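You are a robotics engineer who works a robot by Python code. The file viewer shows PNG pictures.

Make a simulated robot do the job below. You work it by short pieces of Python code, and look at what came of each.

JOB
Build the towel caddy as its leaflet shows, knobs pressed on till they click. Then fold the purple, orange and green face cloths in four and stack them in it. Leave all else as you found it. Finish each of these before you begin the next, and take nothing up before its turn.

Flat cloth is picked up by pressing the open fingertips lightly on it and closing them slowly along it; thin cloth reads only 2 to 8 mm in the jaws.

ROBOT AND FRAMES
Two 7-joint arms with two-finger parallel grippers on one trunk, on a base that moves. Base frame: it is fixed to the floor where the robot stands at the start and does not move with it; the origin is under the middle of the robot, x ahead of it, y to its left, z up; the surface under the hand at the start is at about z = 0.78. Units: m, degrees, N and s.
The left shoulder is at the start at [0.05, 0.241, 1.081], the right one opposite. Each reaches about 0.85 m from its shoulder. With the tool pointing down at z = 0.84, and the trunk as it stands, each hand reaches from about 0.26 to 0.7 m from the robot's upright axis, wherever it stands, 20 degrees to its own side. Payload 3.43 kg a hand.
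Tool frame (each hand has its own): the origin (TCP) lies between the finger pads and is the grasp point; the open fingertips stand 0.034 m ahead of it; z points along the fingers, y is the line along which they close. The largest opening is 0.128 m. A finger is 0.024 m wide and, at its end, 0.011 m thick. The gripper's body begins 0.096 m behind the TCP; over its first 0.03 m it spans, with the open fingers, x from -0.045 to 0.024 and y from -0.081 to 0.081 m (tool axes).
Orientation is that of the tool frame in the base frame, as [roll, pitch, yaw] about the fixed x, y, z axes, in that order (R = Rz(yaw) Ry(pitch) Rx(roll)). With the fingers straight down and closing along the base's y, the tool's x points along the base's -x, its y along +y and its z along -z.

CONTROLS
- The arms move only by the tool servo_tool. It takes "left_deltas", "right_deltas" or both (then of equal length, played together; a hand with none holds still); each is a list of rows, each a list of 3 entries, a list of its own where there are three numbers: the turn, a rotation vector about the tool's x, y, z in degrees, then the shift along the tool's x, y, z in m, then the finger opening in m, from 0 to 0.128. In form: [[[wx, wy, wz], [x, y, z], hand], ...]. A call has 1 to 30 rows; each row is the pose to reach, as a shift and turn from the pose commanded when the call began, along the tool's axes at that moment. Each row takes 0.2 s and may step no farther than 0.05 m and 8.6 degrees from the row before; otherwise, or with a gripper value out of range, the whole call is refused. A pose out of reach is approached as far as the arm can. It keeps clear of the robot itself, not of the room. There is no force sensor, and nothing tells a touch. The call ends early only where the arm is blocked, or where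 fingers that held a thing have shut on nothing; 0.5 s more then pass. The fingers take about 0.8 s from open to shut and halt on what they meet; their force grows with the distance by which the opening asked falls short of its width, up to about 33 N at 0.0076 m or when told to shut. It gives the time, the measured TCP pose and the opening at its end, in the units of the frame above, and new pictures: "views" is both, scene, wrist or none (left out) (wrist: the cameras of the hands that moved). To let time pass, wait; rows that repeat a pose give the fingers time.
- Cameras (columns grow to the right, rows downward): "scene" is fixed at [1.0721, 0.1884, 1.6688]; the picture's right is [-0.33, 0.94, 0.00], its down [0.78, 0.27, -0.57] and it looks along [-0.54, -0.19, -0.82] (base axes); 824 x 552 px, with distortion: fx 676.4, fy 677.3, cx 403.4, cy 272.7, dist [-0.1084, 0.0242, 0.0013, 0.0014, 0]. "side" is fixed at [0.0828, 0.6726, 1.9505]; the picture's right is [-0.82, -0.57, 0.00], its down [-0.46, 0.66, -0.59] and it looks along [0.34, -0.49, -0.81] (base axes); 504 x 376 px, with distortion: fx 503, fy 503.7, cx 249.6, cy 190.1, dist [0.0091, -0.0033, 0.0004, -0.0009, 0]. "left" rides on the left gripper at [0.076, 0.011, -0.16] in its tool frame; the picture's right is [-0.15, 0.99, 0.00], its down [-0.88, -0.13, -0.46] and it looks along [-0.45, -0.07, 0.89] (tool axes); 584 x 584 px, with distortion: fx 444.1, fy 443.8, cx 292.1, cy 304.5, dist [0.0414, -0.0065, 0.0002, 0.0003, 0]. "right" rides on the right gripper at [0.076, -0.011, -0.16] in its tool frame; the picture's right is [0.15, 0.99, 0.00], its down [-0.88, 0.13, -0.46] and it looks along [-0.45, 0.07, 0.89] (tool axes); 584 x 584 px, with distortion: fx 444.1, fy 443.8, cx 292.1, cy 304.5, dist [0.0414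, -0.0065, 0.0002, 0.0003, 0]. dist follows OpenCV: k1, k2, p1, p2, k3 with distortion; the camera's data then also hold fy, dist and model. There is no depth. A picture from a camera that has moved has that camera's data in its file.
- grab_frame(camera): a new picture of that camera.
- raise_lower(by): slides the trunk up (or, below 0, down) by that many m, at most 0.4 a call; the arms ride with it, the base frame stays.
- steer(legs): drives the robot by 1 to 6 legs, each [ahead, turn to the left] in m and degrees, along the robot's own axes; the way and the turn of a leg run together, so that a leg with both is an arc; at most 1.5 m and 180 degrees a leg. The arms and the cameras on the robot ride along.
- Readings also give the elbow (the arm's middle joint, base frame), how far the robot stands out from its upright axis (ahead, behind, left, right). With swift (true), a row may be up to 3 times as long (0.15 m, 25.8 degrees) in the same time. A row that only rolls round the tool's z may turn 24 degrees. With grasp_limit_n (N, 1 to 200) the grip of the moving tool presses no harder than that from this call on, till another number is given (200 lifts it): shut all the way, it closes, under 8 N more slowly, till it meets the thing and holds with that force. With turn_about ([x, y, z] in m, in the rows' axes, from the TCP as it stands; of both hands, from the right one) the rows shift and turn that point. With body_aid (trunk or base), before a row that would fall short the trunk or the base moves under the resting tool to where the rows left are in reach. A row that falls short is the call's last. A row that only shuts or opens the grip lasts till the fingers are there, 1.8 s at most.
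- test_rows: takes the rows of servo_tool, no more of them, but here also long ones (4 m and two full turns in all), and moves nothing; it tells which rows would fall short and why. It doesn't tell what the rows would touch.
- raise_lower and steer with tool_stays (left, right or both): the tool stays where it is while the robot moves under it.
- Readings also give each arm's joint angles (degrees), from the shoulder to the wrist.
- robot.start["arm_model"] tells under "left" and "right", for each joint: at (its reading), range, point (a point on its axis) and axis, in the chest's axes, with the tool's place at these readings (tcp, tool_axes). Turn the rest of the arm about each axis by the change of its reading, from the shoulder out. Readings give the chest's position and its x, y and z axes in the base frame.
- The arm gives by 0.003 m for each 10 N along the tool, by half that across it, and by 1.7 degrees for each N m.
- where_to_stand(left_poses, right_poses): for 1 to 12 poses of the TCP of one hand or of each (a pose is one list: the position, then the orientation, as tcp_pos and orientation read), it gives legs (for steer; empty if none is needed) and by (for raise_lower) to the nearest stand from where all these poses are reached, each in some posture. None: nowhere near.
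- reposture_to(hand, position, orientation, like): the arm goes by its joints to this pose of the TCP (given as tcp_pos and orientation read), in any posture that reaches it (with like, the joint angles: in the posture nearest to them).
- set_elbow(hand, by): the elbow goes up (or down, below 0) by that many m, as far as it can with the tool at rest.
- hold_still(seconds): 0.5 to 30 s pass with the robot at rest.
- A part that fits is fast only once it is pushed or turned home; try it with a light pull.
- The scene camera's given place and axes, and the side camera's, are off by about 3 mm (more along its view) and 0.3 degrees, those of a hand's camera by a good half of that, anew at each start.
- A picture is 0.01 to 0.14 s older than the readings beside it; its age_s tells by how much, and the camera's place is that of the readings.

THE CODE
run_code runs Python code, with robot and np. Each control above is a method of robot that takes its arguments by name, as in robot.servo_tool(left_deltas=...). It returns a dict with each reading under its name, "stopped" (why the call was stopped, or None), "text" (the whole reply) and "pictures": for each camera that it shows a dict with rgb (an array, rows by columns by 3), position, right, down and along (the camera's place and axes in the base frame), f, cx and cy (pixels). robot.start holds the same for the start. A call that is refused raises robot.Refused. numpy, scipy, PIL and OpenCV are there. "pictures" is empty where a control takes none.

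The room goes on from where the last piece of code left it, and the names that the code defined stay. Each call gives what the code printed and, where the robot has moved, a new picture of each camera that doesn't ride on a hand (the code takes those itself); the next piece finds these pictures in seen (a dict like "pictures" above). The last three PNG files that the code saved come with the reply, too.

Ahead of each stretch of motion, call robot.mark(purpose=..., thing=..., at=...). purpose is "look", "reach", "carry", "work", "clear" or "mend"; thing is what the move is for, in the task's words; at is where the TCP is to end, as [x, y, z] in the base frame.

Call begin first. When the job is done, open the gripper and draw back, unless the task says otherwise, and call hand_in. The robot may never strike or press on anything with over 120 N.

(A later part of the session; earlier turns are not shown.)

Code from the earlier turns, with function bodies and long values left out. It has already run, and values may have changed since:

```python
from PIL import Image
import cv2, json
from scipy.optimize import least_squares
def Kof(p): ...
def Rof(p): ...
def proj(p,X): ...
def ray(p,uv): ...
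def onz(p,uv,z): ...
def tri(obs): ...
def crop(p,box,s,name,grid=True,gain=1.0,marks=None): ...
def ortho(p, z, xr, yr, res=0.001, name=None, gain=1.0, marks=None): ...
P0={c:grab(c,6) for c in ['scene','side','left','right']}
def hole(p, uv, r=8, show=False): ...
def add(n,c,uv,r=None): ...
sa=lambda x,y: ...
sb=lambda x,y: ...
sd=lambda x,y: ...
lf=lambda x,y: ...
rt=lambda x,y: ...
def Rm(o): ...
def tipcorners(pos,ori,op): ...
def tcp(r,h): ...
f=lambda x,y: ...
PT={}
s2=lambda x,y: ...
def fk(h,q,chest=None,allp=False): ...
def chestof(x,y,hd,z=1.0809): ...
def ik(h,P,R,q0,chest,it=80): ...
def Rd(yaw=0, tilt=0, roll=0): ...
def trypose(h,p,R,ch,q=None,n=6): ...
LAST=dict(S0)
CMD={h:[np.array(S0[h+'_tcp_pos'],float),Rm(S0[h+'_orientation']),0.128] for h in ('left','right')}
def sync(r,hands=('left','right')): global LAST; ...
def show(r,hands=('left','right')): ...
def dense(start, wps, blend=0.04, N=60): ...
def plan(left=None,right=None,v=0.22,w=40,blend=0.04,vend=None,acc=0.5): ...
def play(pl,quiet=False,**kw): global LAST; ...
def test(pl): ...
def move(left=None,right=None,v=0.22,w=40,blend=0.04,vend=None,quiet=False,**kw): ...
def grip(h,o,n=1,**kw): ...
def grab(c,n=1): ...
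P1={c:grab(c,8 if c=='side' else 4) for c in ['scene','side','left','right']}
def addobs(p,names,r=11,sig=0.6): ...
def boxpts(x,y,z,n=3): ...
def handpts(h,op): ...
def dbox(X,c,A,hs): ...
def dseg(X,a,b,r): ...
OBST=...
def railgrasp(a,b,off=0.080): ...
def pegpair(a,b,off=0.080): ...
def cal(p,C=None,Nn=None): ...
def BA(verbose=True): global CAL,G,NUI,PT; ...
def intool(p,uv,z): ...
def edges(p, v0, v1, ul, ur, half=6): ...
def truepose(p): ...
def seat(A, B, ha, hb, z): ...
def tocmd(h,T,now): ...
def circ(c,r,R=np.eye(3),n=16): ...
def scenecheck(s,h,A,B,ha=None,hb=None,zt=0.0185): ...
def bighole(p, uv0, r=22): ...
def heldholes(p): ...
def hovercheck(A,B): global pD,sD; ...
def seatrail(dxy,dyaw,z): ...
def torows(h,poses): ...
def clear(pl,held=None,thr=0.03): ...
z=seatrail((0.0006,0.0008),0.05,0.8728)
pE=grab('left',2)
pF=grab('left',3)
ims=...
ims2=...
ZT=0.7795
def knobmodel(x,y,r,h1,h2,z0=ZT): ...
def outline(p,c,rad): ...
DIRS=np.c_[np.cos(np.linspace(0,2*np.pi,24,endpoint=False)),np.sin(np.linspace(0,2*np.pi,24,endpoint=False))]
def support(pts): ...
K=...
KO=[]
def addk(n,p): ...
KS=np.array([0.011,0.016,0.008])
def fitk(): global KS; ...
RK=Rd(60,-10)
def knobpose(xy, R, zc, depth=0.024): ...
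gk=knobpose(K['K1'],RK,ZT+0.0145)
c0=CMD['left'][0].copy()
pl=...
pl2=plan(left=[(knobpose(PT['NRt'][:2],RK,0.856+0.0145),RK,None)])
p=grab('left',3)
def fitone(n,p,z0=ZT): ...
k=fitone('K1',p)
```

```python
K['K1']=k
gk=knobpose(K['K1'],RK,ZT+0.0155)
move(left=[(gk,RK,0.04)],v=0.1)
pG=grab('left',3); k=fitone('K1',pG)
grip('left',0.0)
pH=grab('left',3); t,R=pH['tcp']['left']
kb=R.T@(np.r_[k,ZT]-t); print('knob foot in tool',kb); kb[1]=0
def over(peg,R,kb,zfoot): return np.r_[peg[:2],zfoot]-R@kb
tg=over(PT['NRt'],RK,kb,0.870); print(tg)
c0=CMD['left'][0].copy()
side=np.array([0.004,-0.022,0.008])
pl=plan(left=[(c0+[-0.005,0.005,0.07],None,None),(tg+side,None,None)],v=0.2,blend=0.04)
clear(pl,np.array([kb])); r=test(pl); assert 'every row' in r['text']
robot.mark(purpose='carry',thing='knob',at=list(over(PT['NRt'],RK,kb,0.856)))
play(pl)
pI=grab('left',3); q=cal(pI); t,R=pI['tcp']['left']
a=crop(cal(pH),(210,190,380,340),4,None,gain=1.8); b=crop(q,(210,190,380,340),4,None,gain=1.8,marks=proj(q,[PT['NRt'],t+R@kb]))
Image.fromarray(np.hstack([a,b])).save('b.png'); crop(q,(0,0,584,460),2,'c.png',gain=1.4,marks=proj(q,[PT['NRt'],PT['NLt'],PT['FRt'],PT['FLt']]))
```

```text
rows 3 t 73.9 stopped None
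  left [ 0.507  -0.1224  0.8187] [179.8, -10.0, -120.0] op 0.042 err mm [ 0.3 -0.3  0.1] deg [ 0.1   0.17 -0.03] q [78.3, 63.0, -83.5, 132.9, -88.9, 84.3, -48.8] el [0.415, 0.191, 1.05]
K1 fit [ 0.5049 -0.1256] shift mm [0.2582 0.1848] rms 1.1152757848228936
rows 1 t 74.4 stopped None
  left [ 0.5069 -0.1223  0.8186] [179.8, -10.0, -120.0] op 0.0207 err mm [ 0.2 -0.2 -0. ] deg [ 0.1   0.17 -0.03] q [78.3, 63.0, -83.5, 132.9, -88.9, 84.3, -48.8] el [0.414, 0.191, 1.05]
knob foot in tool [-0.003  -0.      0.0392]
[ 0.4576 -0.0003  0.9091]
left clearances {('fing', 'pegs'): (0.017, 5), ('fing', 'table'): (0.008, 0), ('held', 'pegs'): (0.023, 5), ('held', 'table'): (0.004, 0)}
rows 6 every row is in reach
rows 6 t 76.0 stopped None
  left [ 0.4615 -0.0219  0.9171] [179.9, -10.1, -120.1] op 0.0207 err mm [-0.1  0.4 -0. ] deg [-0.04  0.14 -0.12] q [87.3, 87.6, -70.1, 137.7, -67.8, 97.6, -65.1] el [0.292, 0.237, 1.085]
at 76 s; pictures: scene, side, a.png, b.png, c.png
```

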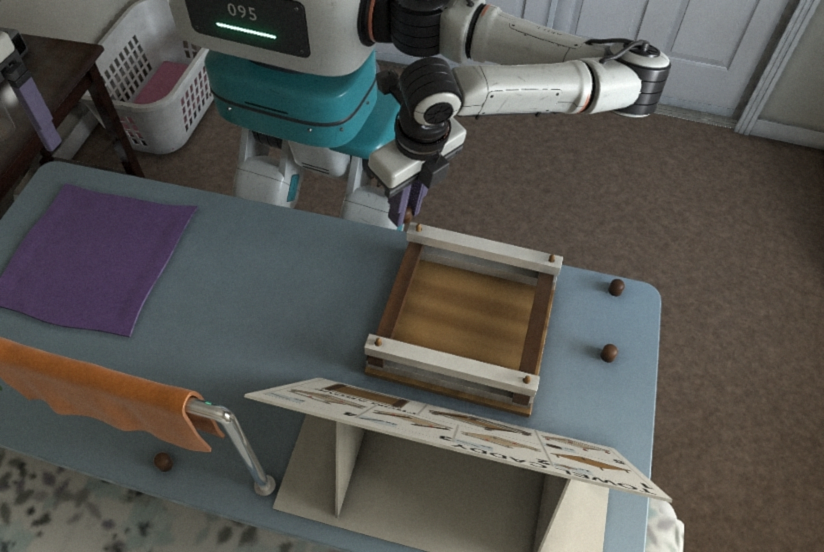

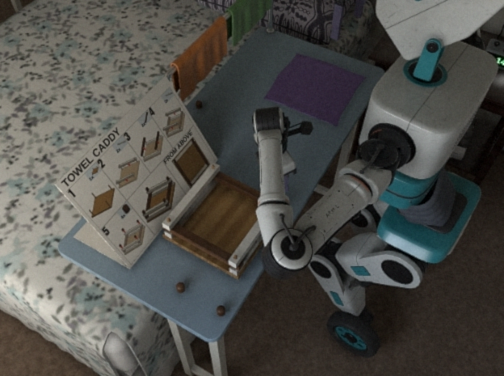

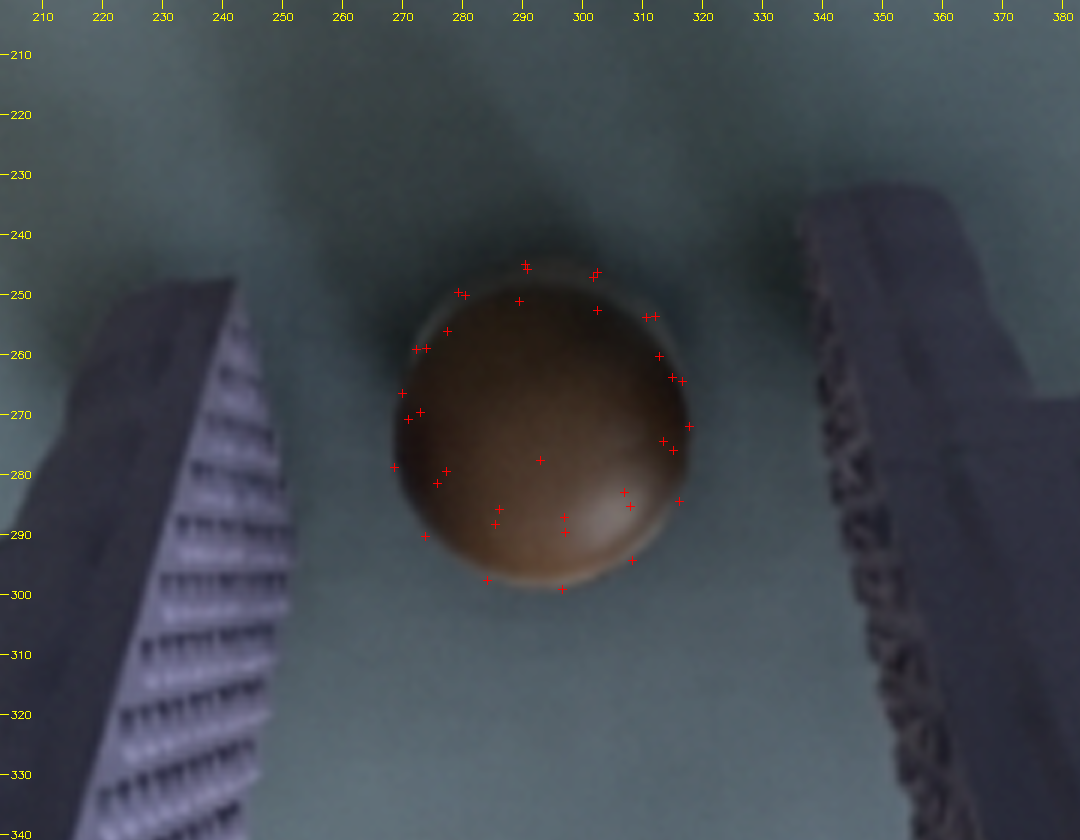

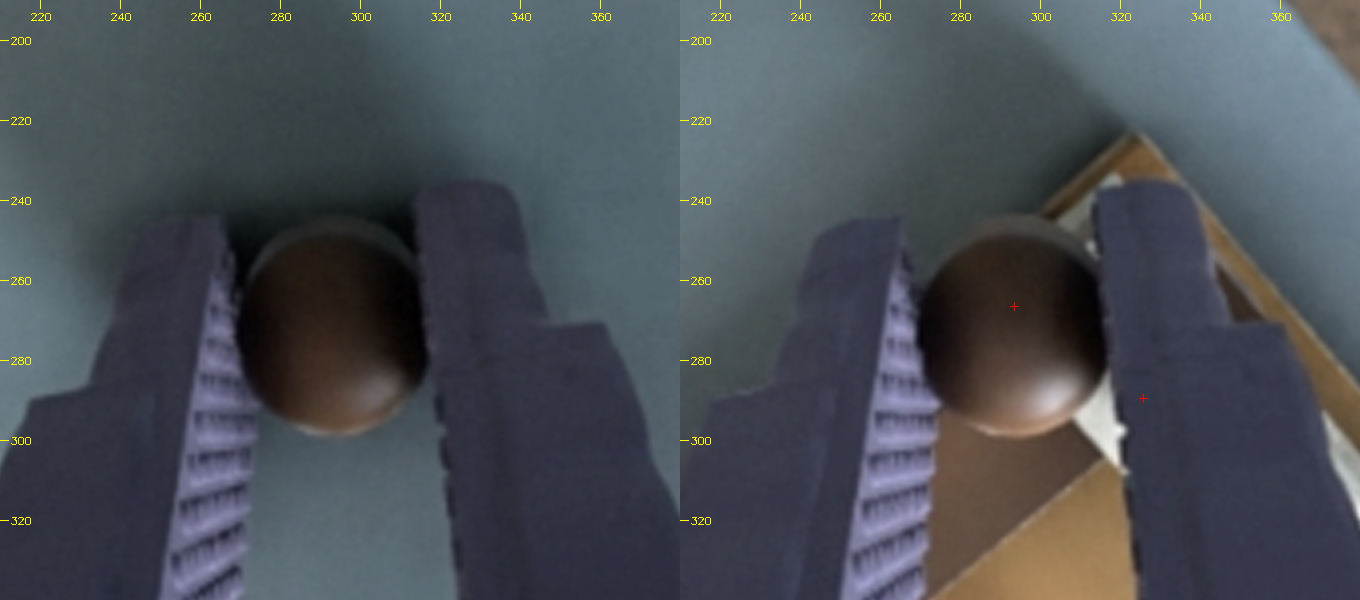

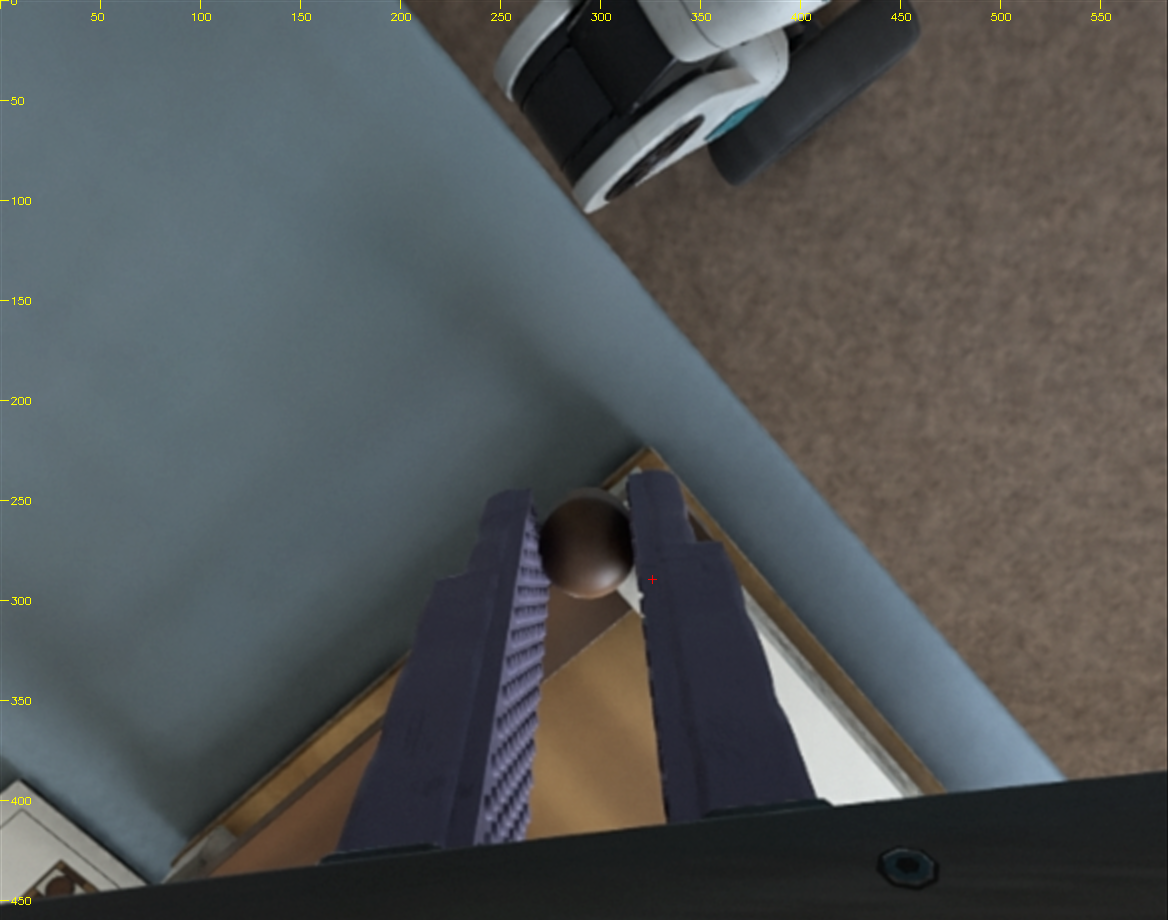

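```python
print('corner',onz(q,(324,223),0.795),PT['cNR'])
def footz(r,kb): t,R=tcp(r,'left'); return (t+R@kb)
tg=over(PT['NRt']+[0.0002,-0.0004,0],RK,kb,0.870)
r=move(left=[(tg+[0,0,0.005],None,None),(tg,None,None),(tg-[0,0,0.014],None,None)],v=[0.08,0.04,0.02],blend=[0.004,0])
print('foot',footz(r,kb),'cmd foot',CMD['left'][0]+CMD['left'][1]@kb)
pJ=grab('left',3); sJ=grab('scene',3)
a=crop(cal(pI),(210,190,380,340),4,None,gain=1.8); b=crop(pJ,(210,190,380,340),4,None,gain=1.8)
Image.fromarray(np.hstack([a,b])).save('a.png'); crop(sJ,(385,185,455,255),12,'b.png',gain=1.5)
```

```text
corner [ 0.4385 -0.0225  0.795 ] [ 0.4399 -0.0222  0.7924]
rows 6 t 77.6 stopped None
  left [ 0.458  -0.0005  0.8957] [179.8, -10.0, -120.0] op 0.0207 err mm [0.2 0.2 0.6] deg [ 0.1   0.17 -0.03] q [83.9, 93.1, -72.3, 137.8, -71.4, 94.7, -71.7] el [0.263, 0.24, 1.085]
foot [ 0.456  -0.0037  0.8566] cmd foot [ 0.4559 -0.004   0.856 ]
at 78 s; pictures: scene, side, a.png, b.png
```

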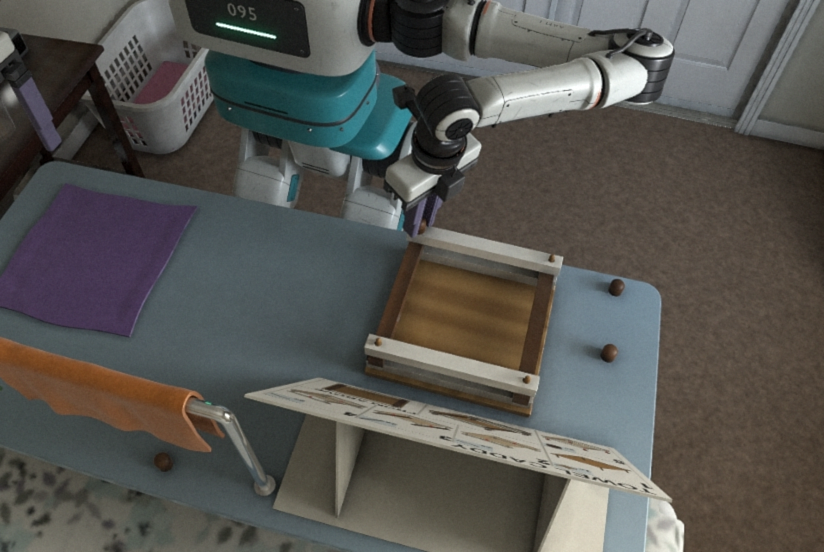

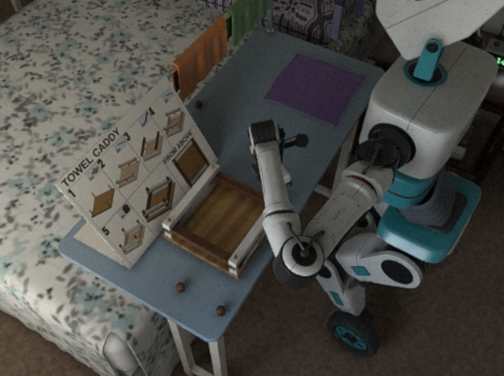

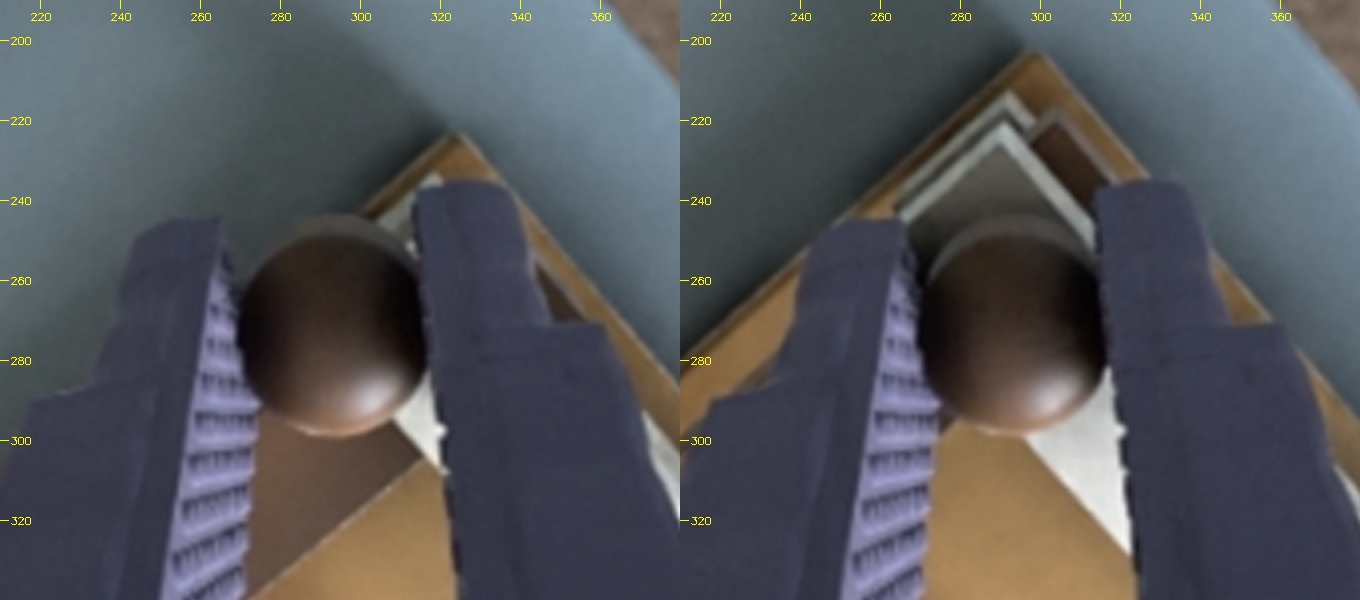

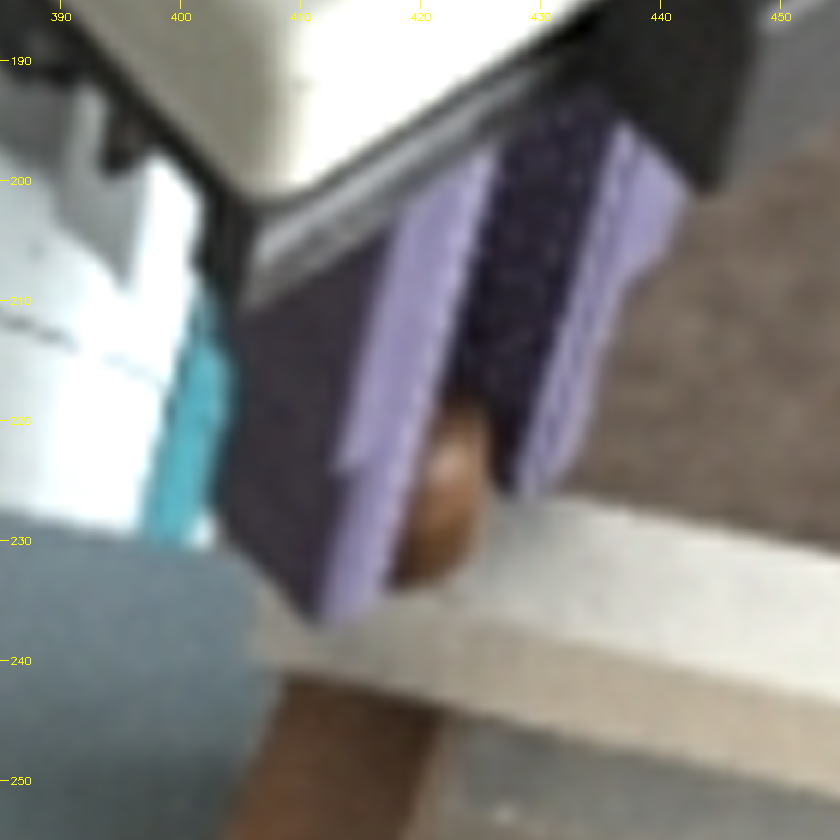

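```python
robot.mark(purpose='work',thing='knob',at=list(over(PT['NRt'],RK,kb,0.855)))
c1=CMD['left'][0].copy()
for d in (0.004,0.008):
    r=move(left=[(c1-[0,0,d],None,None)],v=0.015,quiet=True)
    print(d,'foot',footz(r,kb),'cmd',(CMD['left'][0]+CMD['left'][1]@kb)[2],r['left_orientation'],r['left_opening'],r['t'])
print(r['text'])
pK=grab('left',3)
a=crop(pJ,(230,190,360,340),5,None,gain=1.8); b=crop(pK,(230,190,360,340),5,None,gain=1.8)
Image.fromarray(np.hstack([a,b])).save('a.png')
```

```text
0.004 foot [ 0.456  -0.0038  0.8565] cmd 0.852 [179.9, -10.0, -120.1] 0.0207 78.0
0.008 foot [ 0.456  -0.0037  0.8545] cmd 0.848 [179.9, -10.0, -120.0] 0.0207 78.9
t: 78.9
left_tcp_pos: [0.458, -0.0004, 0.8936]
left_orientation: [179.9, -10.0, -120.0]
left_opening: 0.0207
left_joint angles: [83.5, 93.3, -72.5, 137.7, -71.9, 94.2, -72.0]
left_elbow: [0.262, 0.24, 1.085]
right_tcp_pos: [0.5813, -0.5845, 1.0297]
right_orientation: [179.8, 0.1, 178.0]
right_opening: 0.1281
right_joint angles: [115.2, 54.9, -86.5, 106.6, -68.3, 108.3, -124.4]
right_elbow: [0.4, -0.801, 1.163]
left joints allow a turn about the tool's z of: [100.0, -240.0]
trunk travel left (down, up): [-0.253, 0.148]
robot x, y, heading: [0.1914, -0.312, -2.2]
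stands out: [0.45, 0.28, 0.61, 0.55]
chest position: [0.1905, -0.3105, 1.0796]
chest axes: [[0.9994, -0.0349, 0.0009], [0.0349, 0.9994, 0.0009], [-0.0009, -0.0008, 1.0]]
at 79 s; pictures: scene, side, a.png
```

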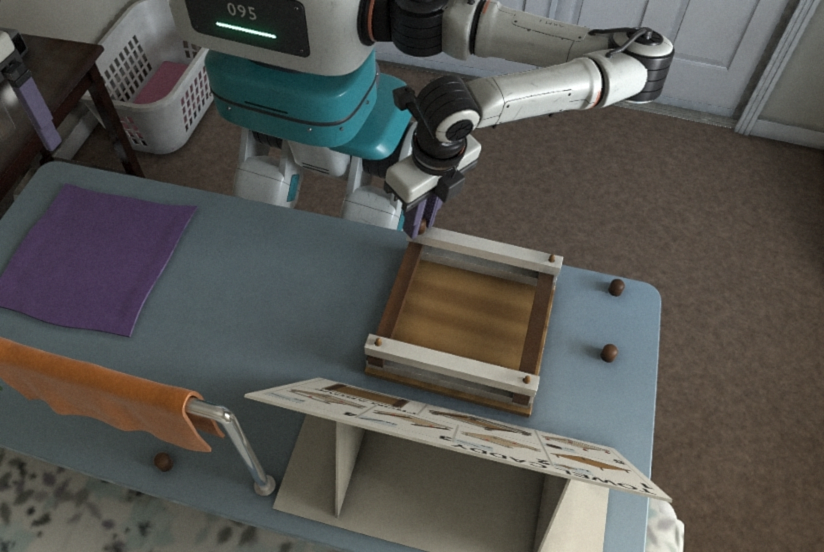

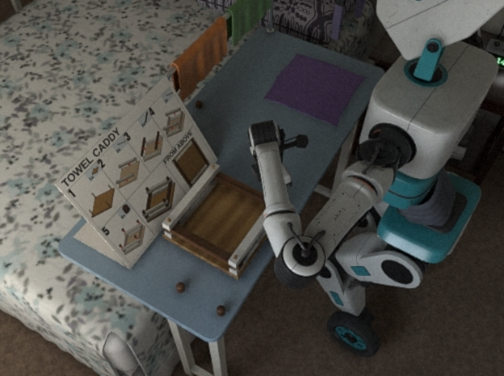

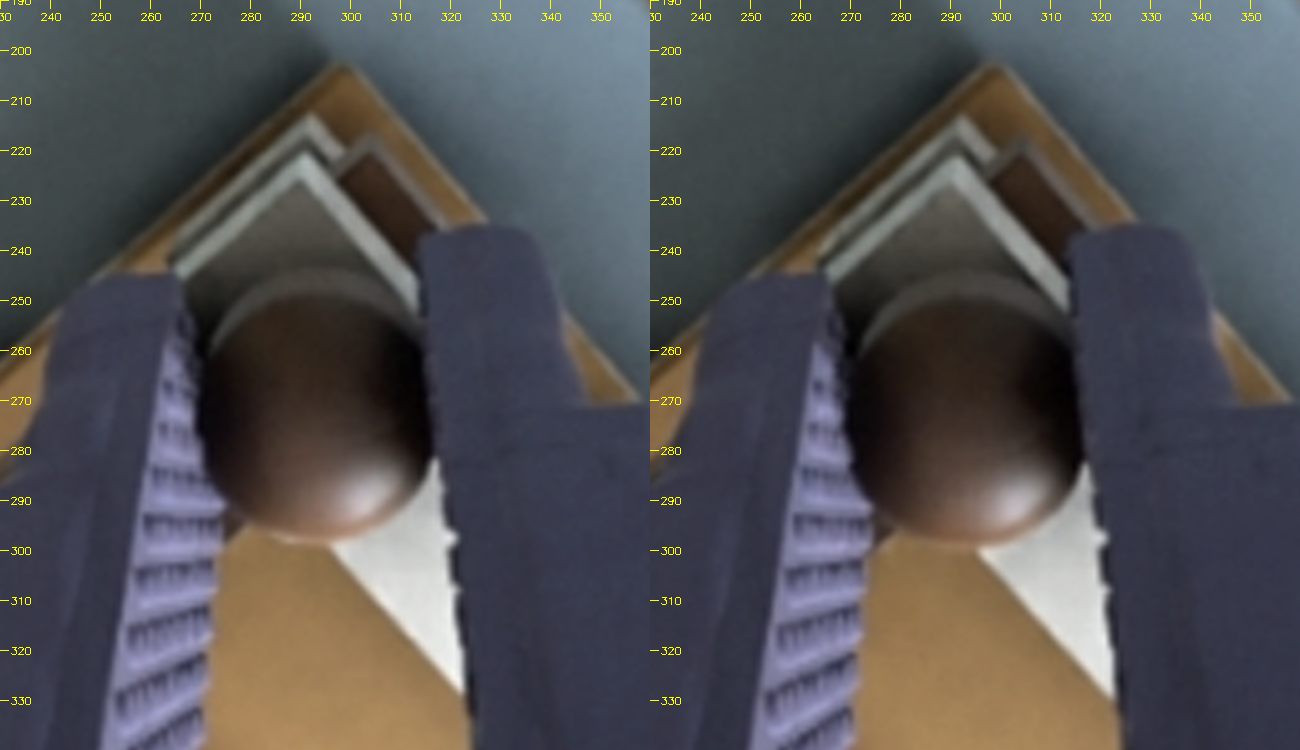

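```python
def shift(a,b,box,mask=None):
    x0,y0,x1,y1=box; A=a['fl'].mean(2).astype(np.float32); B=b['fl'].mean(2).astype(np.float32)
    M=np.float32([[1,0,x0],[0,1,y0]])
    cc,M=cv2.findTransformECC(A[y0:y1,x0:x1].copy(),B,M,cv2.MOTION_TRANSLATION,(3,100,1e-6),None,1)
    return np.round(M[:,2]-[x0,y0],2),round(cc,3)
print('press: knob',shift(pJ,pK,(280,255,310,292)),'rails',shift(pJ,pK,(275,198,312,236)))
r=move(left=[(np.r_[c1[:2],0.8936+0.003],None,None)],v=0.03)
pL=grab('left',4)
print('pull: knob',shift(pK,pL,(280,255,310,292)),'rails',shift(pK,pL,(275,198,312,236)))
a=crop(pK,(230,190,360,340),5,None,gain=1.8); b=crop(pL,(230,190,360,340),5,None,gain=1.8)
Image.fromarray(np.hstack([a,b])).save('a.png')
sL=grab('scene',4)
print('scene rail near knob',shift(sJ,sL,(428,232,470,262)),'far',shift(sJ,sL,(500,365,545,415)))
Image.fromarray(np.hstack([crop(sJ,(395,205,455,275),10,None,gain=1.5),crop(sL,(395,205,455,275),10,None,gain=1.5)])).save('b.png')
```

```text
press: knob (array([-0.15,  1.12]), 0.999) rails (array([0.2 , 0.41]), 0.984)
rows 2 t 79.7 stopped None
  left [0.458  0.0001 0.8949] [179.9, -10.0, -120.1] op 0.0207 err mm [ 0.2  0.8 -1.7] deg [ 0.05  0.09 -0.12] q [83.6, 93.3, -72.0, 137.9, -71.5, 94.6, -71.8] el [0.263, 0.24, 1.085]
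pull: knob (array([-0.02,  0.07]), 0.999) rails (array([-0.01, -0.24]), 0.988)
scene rail near knob (array([ 0.76, -0.12]), 0.997) far (array([0.04, 0.09]), 0.998)
at 80 s; pictures: scene, side, a.png, b.png
```

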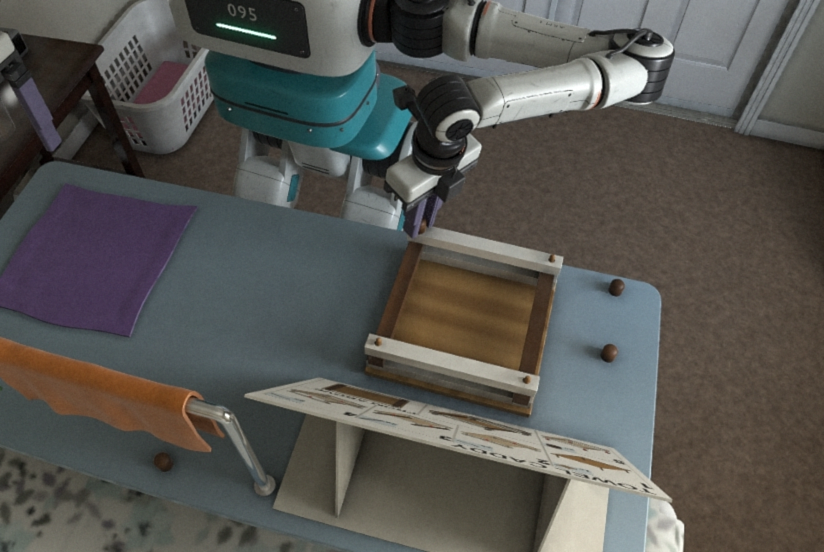

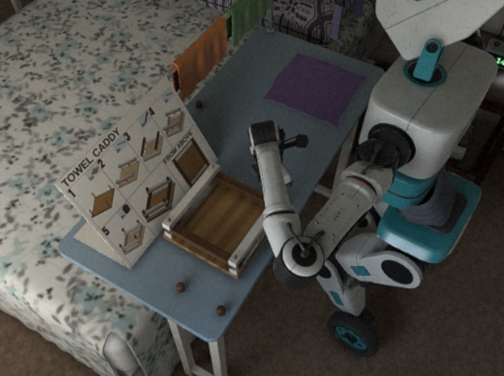

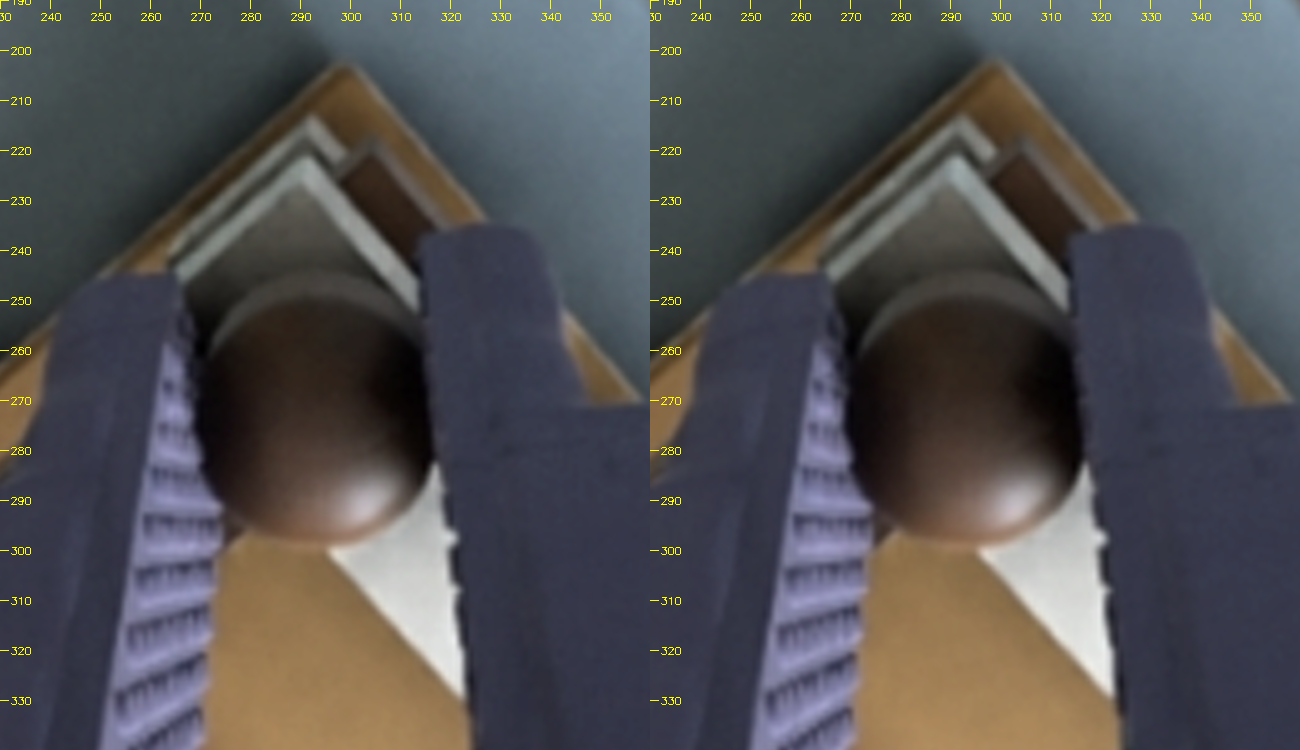

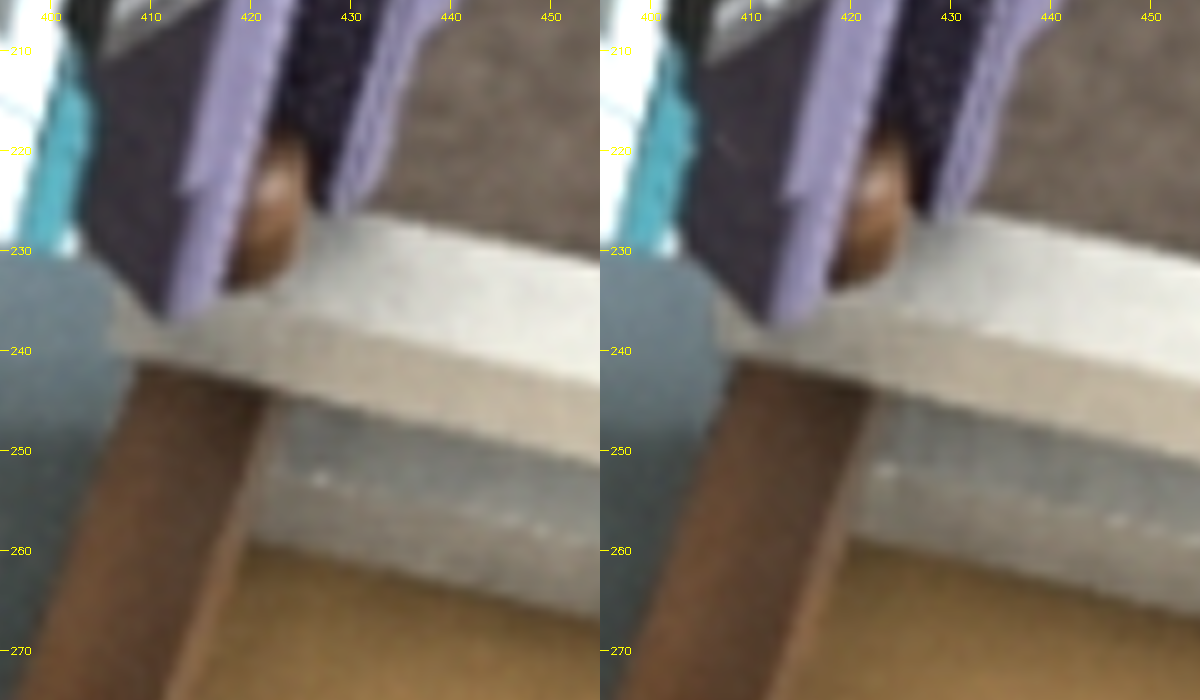

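```python
c0=np.r_[c1[:2],0.8936]
robot.mark(purpose='clear',thing='knob',at=[*c0[:2],0.93])
play({'left':[(c0,RK,0.0),(c0,RK,0.044),(c0,RK,0.044)]},quiet=True)
R4=Rd(0,43)
def knobpose2(xy,R,zc,pt): return np.r_[xy,zc]-R@np.array(pt)
g4=knobpose2(K['K4'],R4,ZT+0.014,(0.003,0,0.028)); pre=g4-R4[:,2]*0.04+[0,0,0.005]; print(g4,pre)
pl=plan(left=[(c0+[0,0,0.035],None,None),((0.66,-0.17,0.93),Rd(22,18),None),(pre-R4[:,2]*0.05,Rd(2,41),None),(pre,R4,None)],v=[0.15,0.22,0.22,0.12],blend=[0.017,0.08,0.03])
print(clear(pl,thr=0.05)); r=test(pl)
X=g4+handpts('left',0.044)['fing']@R4.T; print('lowest finger',X[:,2].min(), 'cloth clr',min(OBST['cloths'](g4+v@R4.T).min() for v in handpts('left',0.044).values()),'cam low',(g4+handpts('left',0.044)['cam']@R4.T)[:,2].min())
```

```text
[ 0.8759 -0.2178  0.816 ] [ 0.8486 -0.2178  0.8503]
left clearances {('fing', 'cloths'): (0.028, 13), ('fing', 'pegs'): (0.018, 0), ('fing', 'table'): (0.036, 13), ('body', 'cloths'): (0.043, 13)}
0.028
rows 14 every row is in reach
lowest finger 0.7829738925497225 cloth clr 0.015949927473124594 cam low 0.8470503658534292
at 81 s; pictures: scene, side
```

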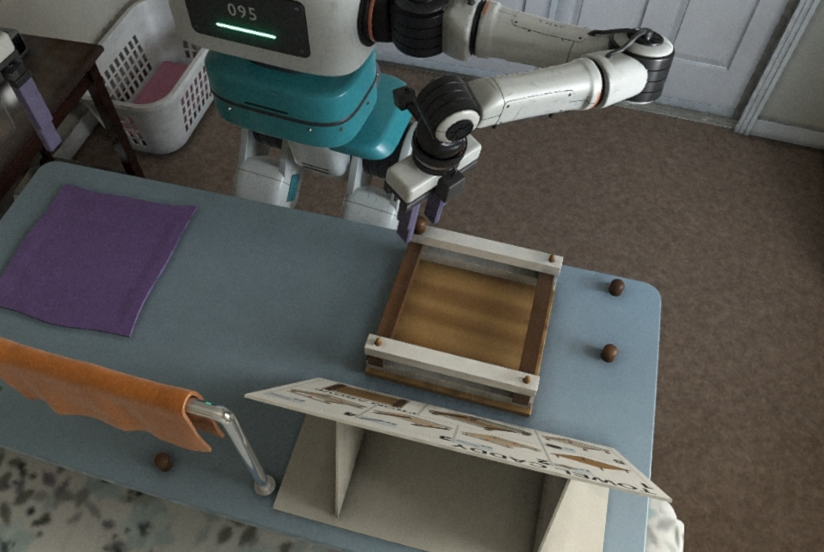

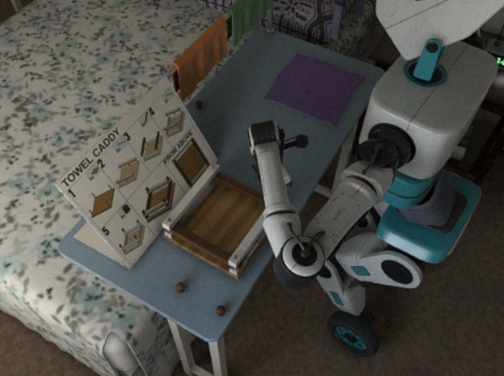

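```python
R4=Rd(0,47)
g4=knobpose2(K['K4'],R4,ZT+0.014,(0.003,0,0.028)); pre=g4-R4[:,2]*0.04+[0,0,-0.005]; print(g4,pre)
pl=plan(left=[(c0+[0,0,0.04],None,None),((0.66,-0.17,0.925),Rd(22,20),None),(pre-R4[:,2]*0.05,Rd(2,45),None),(pre,R4,None)],v=[0.15,0.22,0.22,0.12],blend=[0.017,0.08,0.03])
assert clear(pl,thr=0.05)>0.02
r=test(pl); assert 'every row' in r['text']
robot.mark(purpose='reach',thing='knob',at=list(g4))
play(pl)
p=grab('left',3); KO[:]=[o for o in KO]; 
crop(p,(0,0,584,460),2,'b.png',gain=1.6,marks=proj(cal(p),knobmodel(*K['K4'],0.011,0.018,0.004)[::12]))
k=fitone('K4',p)
```

```text
[ 0.8744 -0.2178  0.8148] [ 0.8451 -0.2178  0.8371]
left clearances {('fing', 'cloths'): (0.041, 14), ('fing', 'pegs'): (0.018, 0), ('fing', 'table'): (0.024, 14)}
rows 15 every row is in reach
rows 15 t 84.2 stopped None
  left [ 0.8457 -0.2178  0.8366] [179.9, 47.1, 179.8] op 0.0435 err mm [ 0.6  0.  -0.5] deg [ 0.07 -0.1  -0.13] q [83.1, 27.6, -95.8, 91.0, -143.3, 66.6, -100.0] el [0.536, 0.045, 1.046]
K4 fit [ 0.8929 -0.218 ] shift mm [ 0.0648 -0.1432] rms 13.628637703911139
at 84 s; pictures: scene, side, b.png, a.png
```

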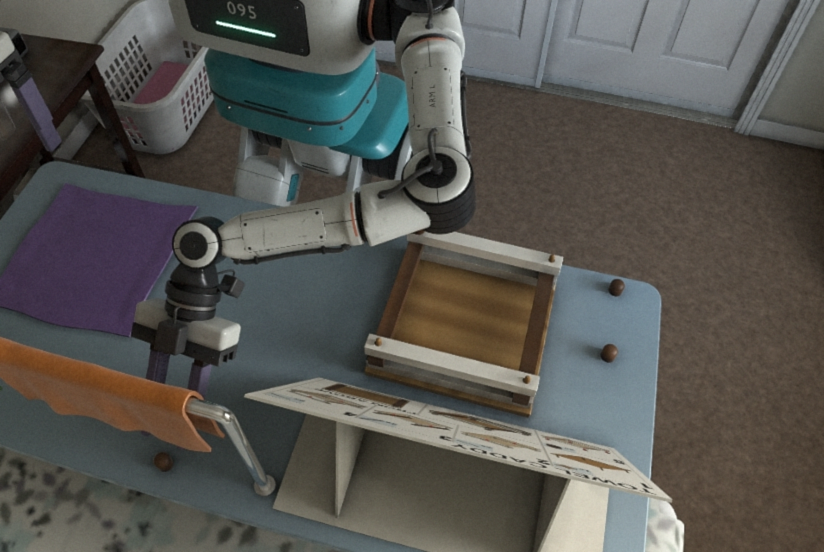

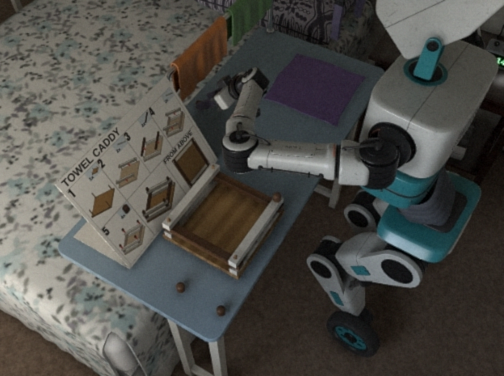

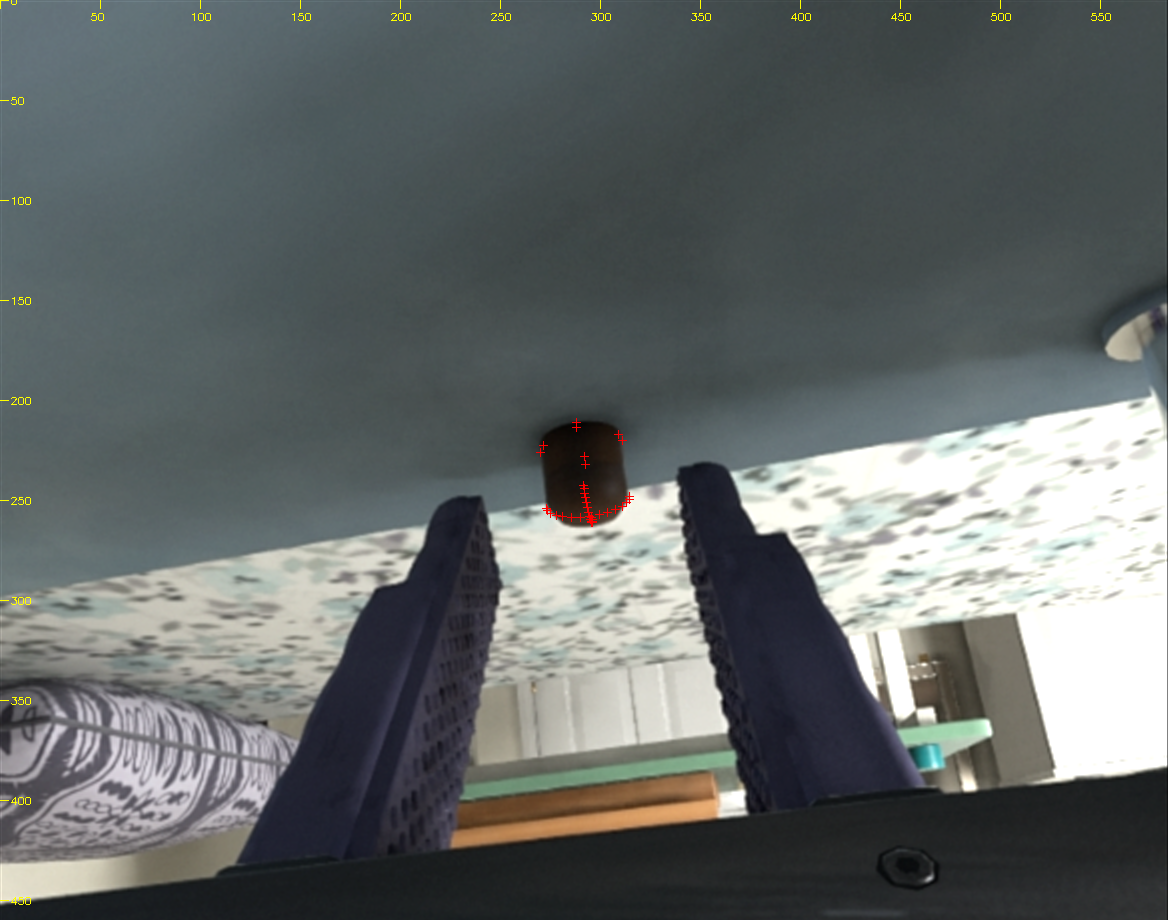

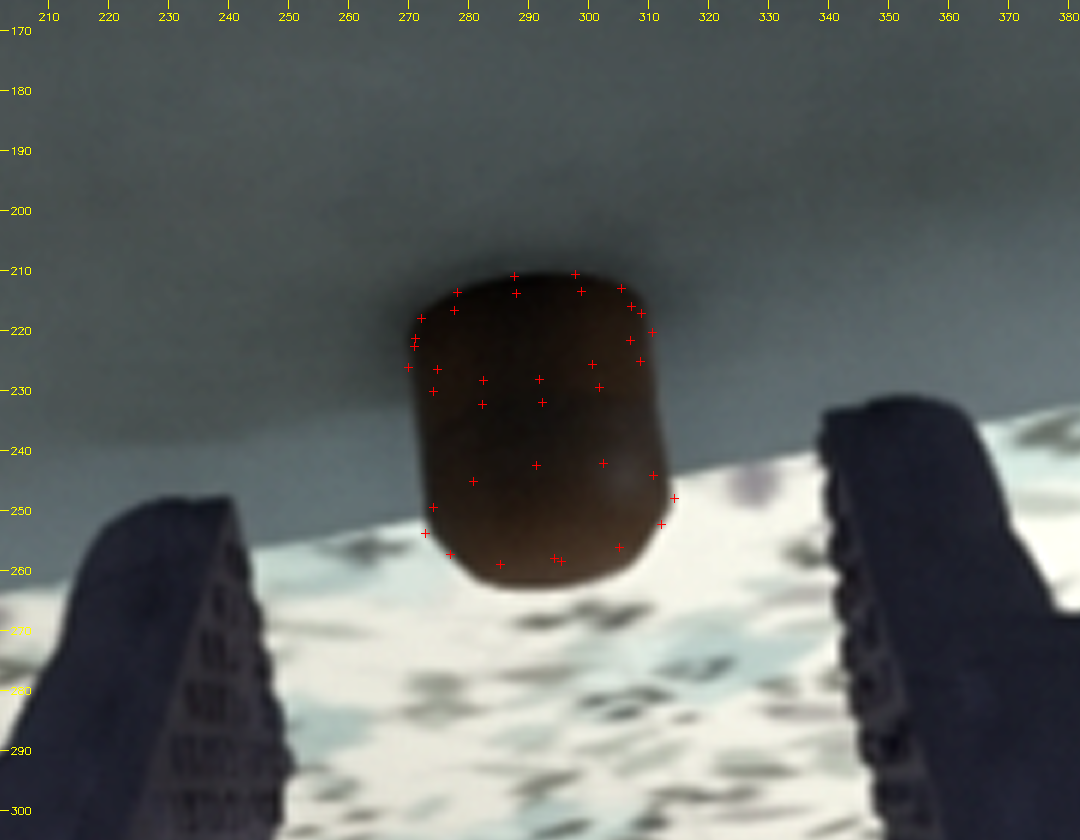

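```python
move(left=[(g4,R4,0.04)],v=0.08)
pG=grab('left',3)
grip('left',0.0)
pH=grab('left',3); t,R=pH['tcp']['left']
kb=R.T@(np.r_[K['K4'],ZT]-t); print('knob foot in tool',kb); kb[1]=0
assert 0.018<LAST['left_opening']<0.023
tg=over(PT['FRt']+[0.0002,-0.0004,0],R4,kb,0.870); print(tg)
c0=CMD['left'][0].copy()
KN=np.array([kb+R4.T@v for v in knobmodel(0,0,0.011,0.018,0.004,0)[::5]])
pl=plan(left=[(c0+[-0.05,0,0.025],None,None),((0.74,-0.185,0.89),None,None),((0.655,-0.06,0.935),None,None),(tg+[0,0,0.012],None,None)],v=[0.12,0.22,0.22,0.15],blend=[0.03,0.06,0.04])
assert clear(pl,KN)>0.015
r=test(pl); assert 'every row' in r['text']
robot.mark(purpose='carry',thing='knob',at=list(over(PT['FRt'],R4,kb,0.856)))
play(pl)
pI=grab('left',3); q=cal(pI); t,R=pI['tcp']['left']; sI=grab('scene',3)
a=crop(cal(pH),(210,170,380,340),4,None,gain=2); b=crop(q,(210,170,380,340),4,None,gain=1.8,marks=proj(q,[PT['FRt'],t+R@kb]))
Image.fromarray(np.hstack([a,b])).save('a.png'); crop(sI,(345,295,415,365),12,'b.png',gain=1.6,marks=proj(cal(sI),[PT['FRt'],t+R@kb+[0,0,0.022]]))
```

```text
rows 3 t 85.3 stopped None
  left [ 0.8742 -0.2178  0.8147] [179.9, 47.1, 179.8] op 0.0405 err mm [-0.2  0.  -0.1] deg [ 0.07 -0.1  -0.13] q [81.1, 24.3, -96.4, 81.9, -143.6, 61.1, -102.4] el [0.54, 0.029, 1.035]
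rows 1 t 86.1 stopped None
  left [ 0.8743 -0.2179  0.8146] [179.9, 47.1, 179.8] op 0.0207 err mm [-0.1 -0.1 -0.2] deg [ 0.07 -0.1  -0.13] q [81.1, 24.3, -96.4, 81.9, -143.6, 61.1, -102.4] el [0.54, 0.029, 1.035]
knob foot in tool [0.0131 0.0001 0.0374]
[0.6413 0.0066 0.9051]
left clearances {('fing', 'pegs'): (0.021, 11), ('fing', 'table'): (0.004, 0), ('held', 'pegs'): (0.018, 11), ('held', 'table'): (0.001, 0)}
rows 12 every row is in reach
rows 12 t 88.9 stopped None
  left [0.6415 0.0074 0.9171] [-180.0, 47.1, 179.8] op 0.0207 err mm [ 0.2  0.8 -0. ] deg [-0.  -0.1 -0.2] q [89.3, 90.8, -90.5, 142.8, -132.2, 63.9, -115.9] el [0.276, 0.239, 1.082]
at 89 s; pictures: scene, side, a.png, b.png
```

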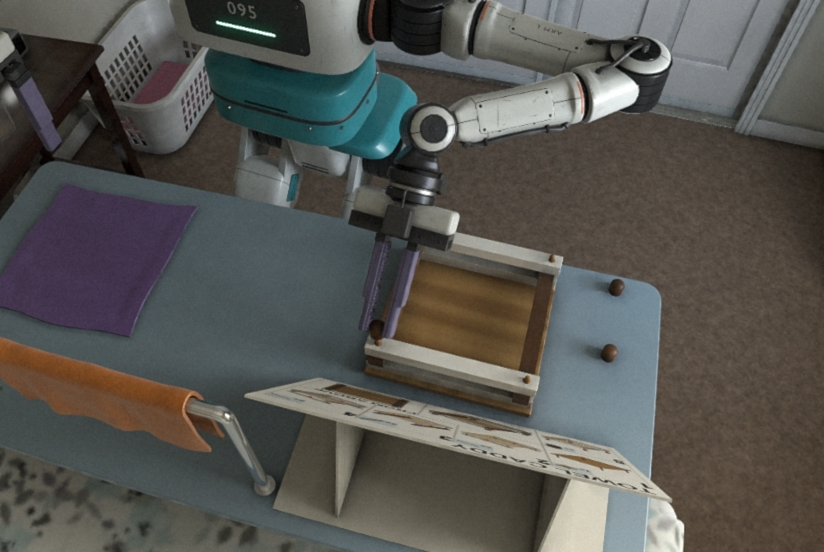

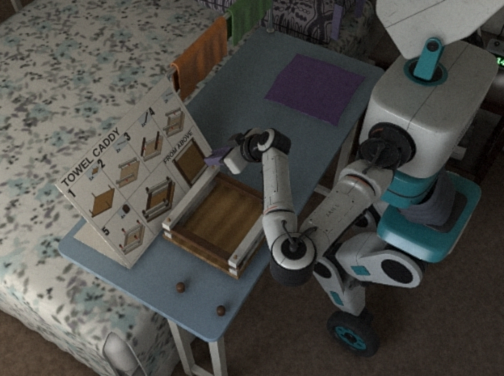

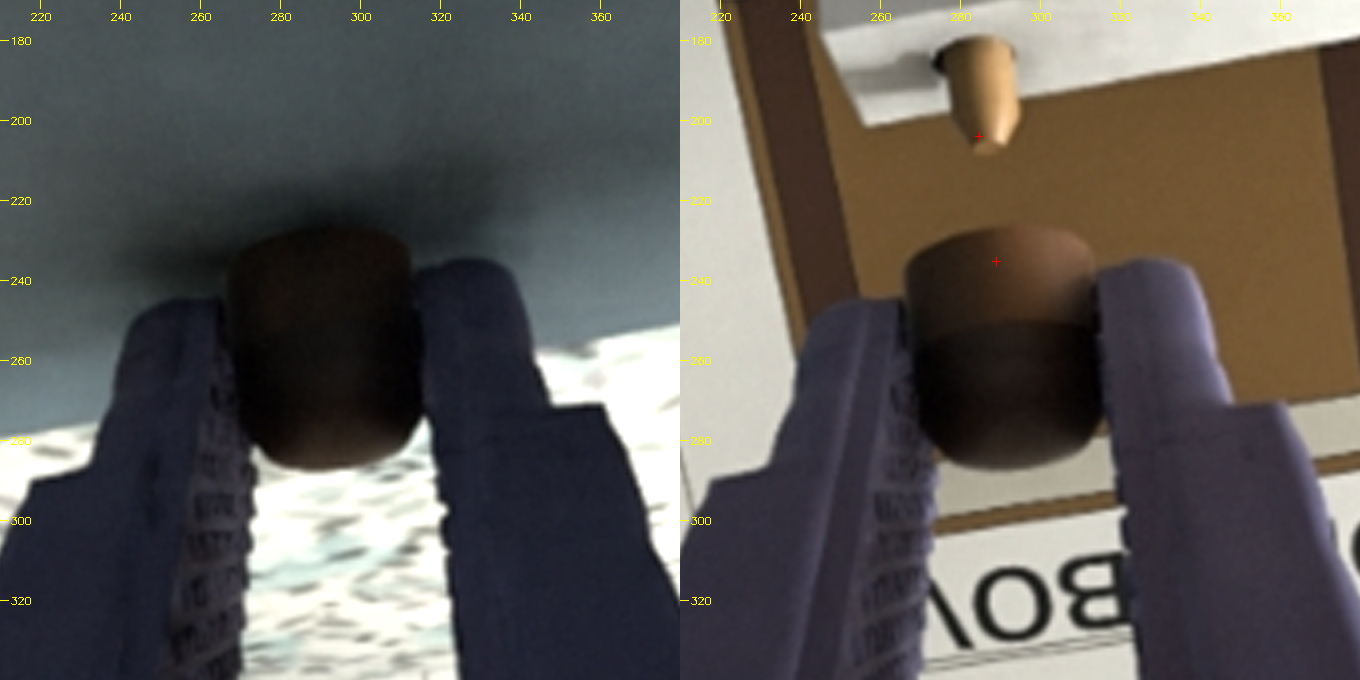

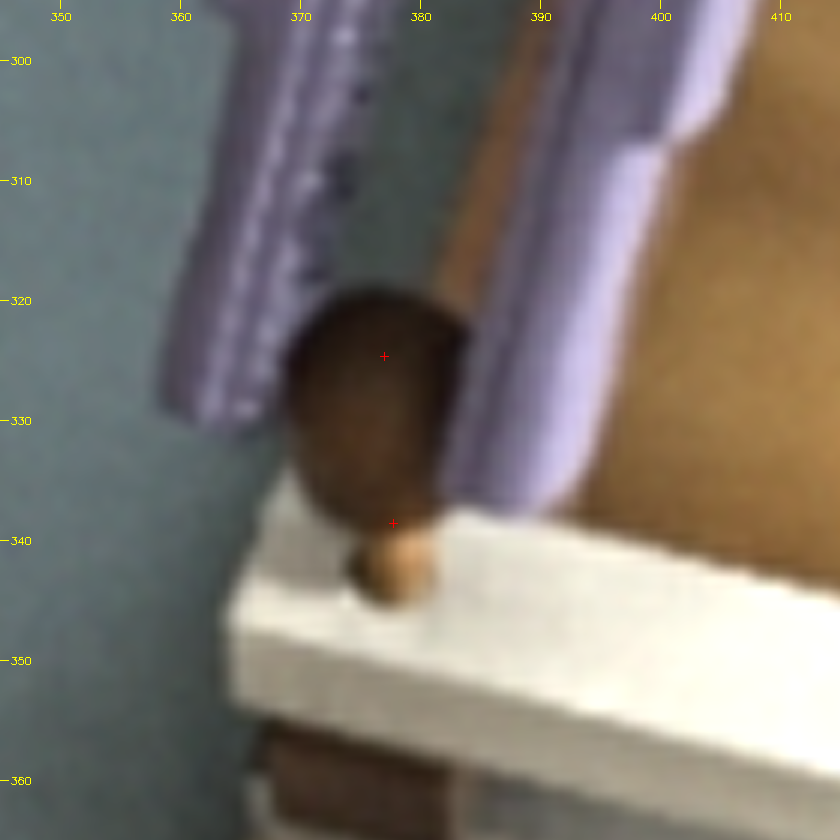

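```python
def pressknob(tg,kb,depth=0.0195):
    # tg: TCP with the knob's foot at z 0.870 over the peg
    global pJ,pL
    R=CMD['left'][1]
    r=move(left=[(tg+[0,0,0.002],None,None),(tg-[0,0,0.008],None,None),(tg-[0,0,depth],None,None)],v=[0.06,0.025,0.02],blend=[0.004,0],quiet=True)
    f=footz(r,kb); print('pressed: foot',f,'cmd',0.870-depth,'force ~',round((f[2]-0.870+depth)/0.0003,1),r['left_orientation'])
    pJ=grab('left',3); return r
def pullknob(kb,up=0.003):
    global pL
    z=LAST['left_tcp_pos'][2]
    r=move(left=[(np.r_[CMD['left'][0][:2],z+up],None,None)],v=0.03,quiet=True)
    print('pull: rose',round((r['left_tcp_pos'][2]-z)*1000,1),'mm of',up*1000); pL=grab('left',3); return z
robot.mark(purpose='work',thing='knob',at=list(tg-[0,0,0.014]))
tg=tg+[0,0.0008,0]
r=pressknob(tg,kb)
a=crop(pI,(220,170,360,340),4,None,gain=1.8); b=crop(pJ,(220,170,360,340),4,None,gain=1.8)
Image.fromarray(np.hstack([a,b])).save('a.png')
```

```text
pressed: foot [0.6601 0.0074 0.8558] cmd 0.8505 force ~ 17.7 [179.8, 47.7, 179.7]
at 90 s; pictures: scene, side, a.png
```

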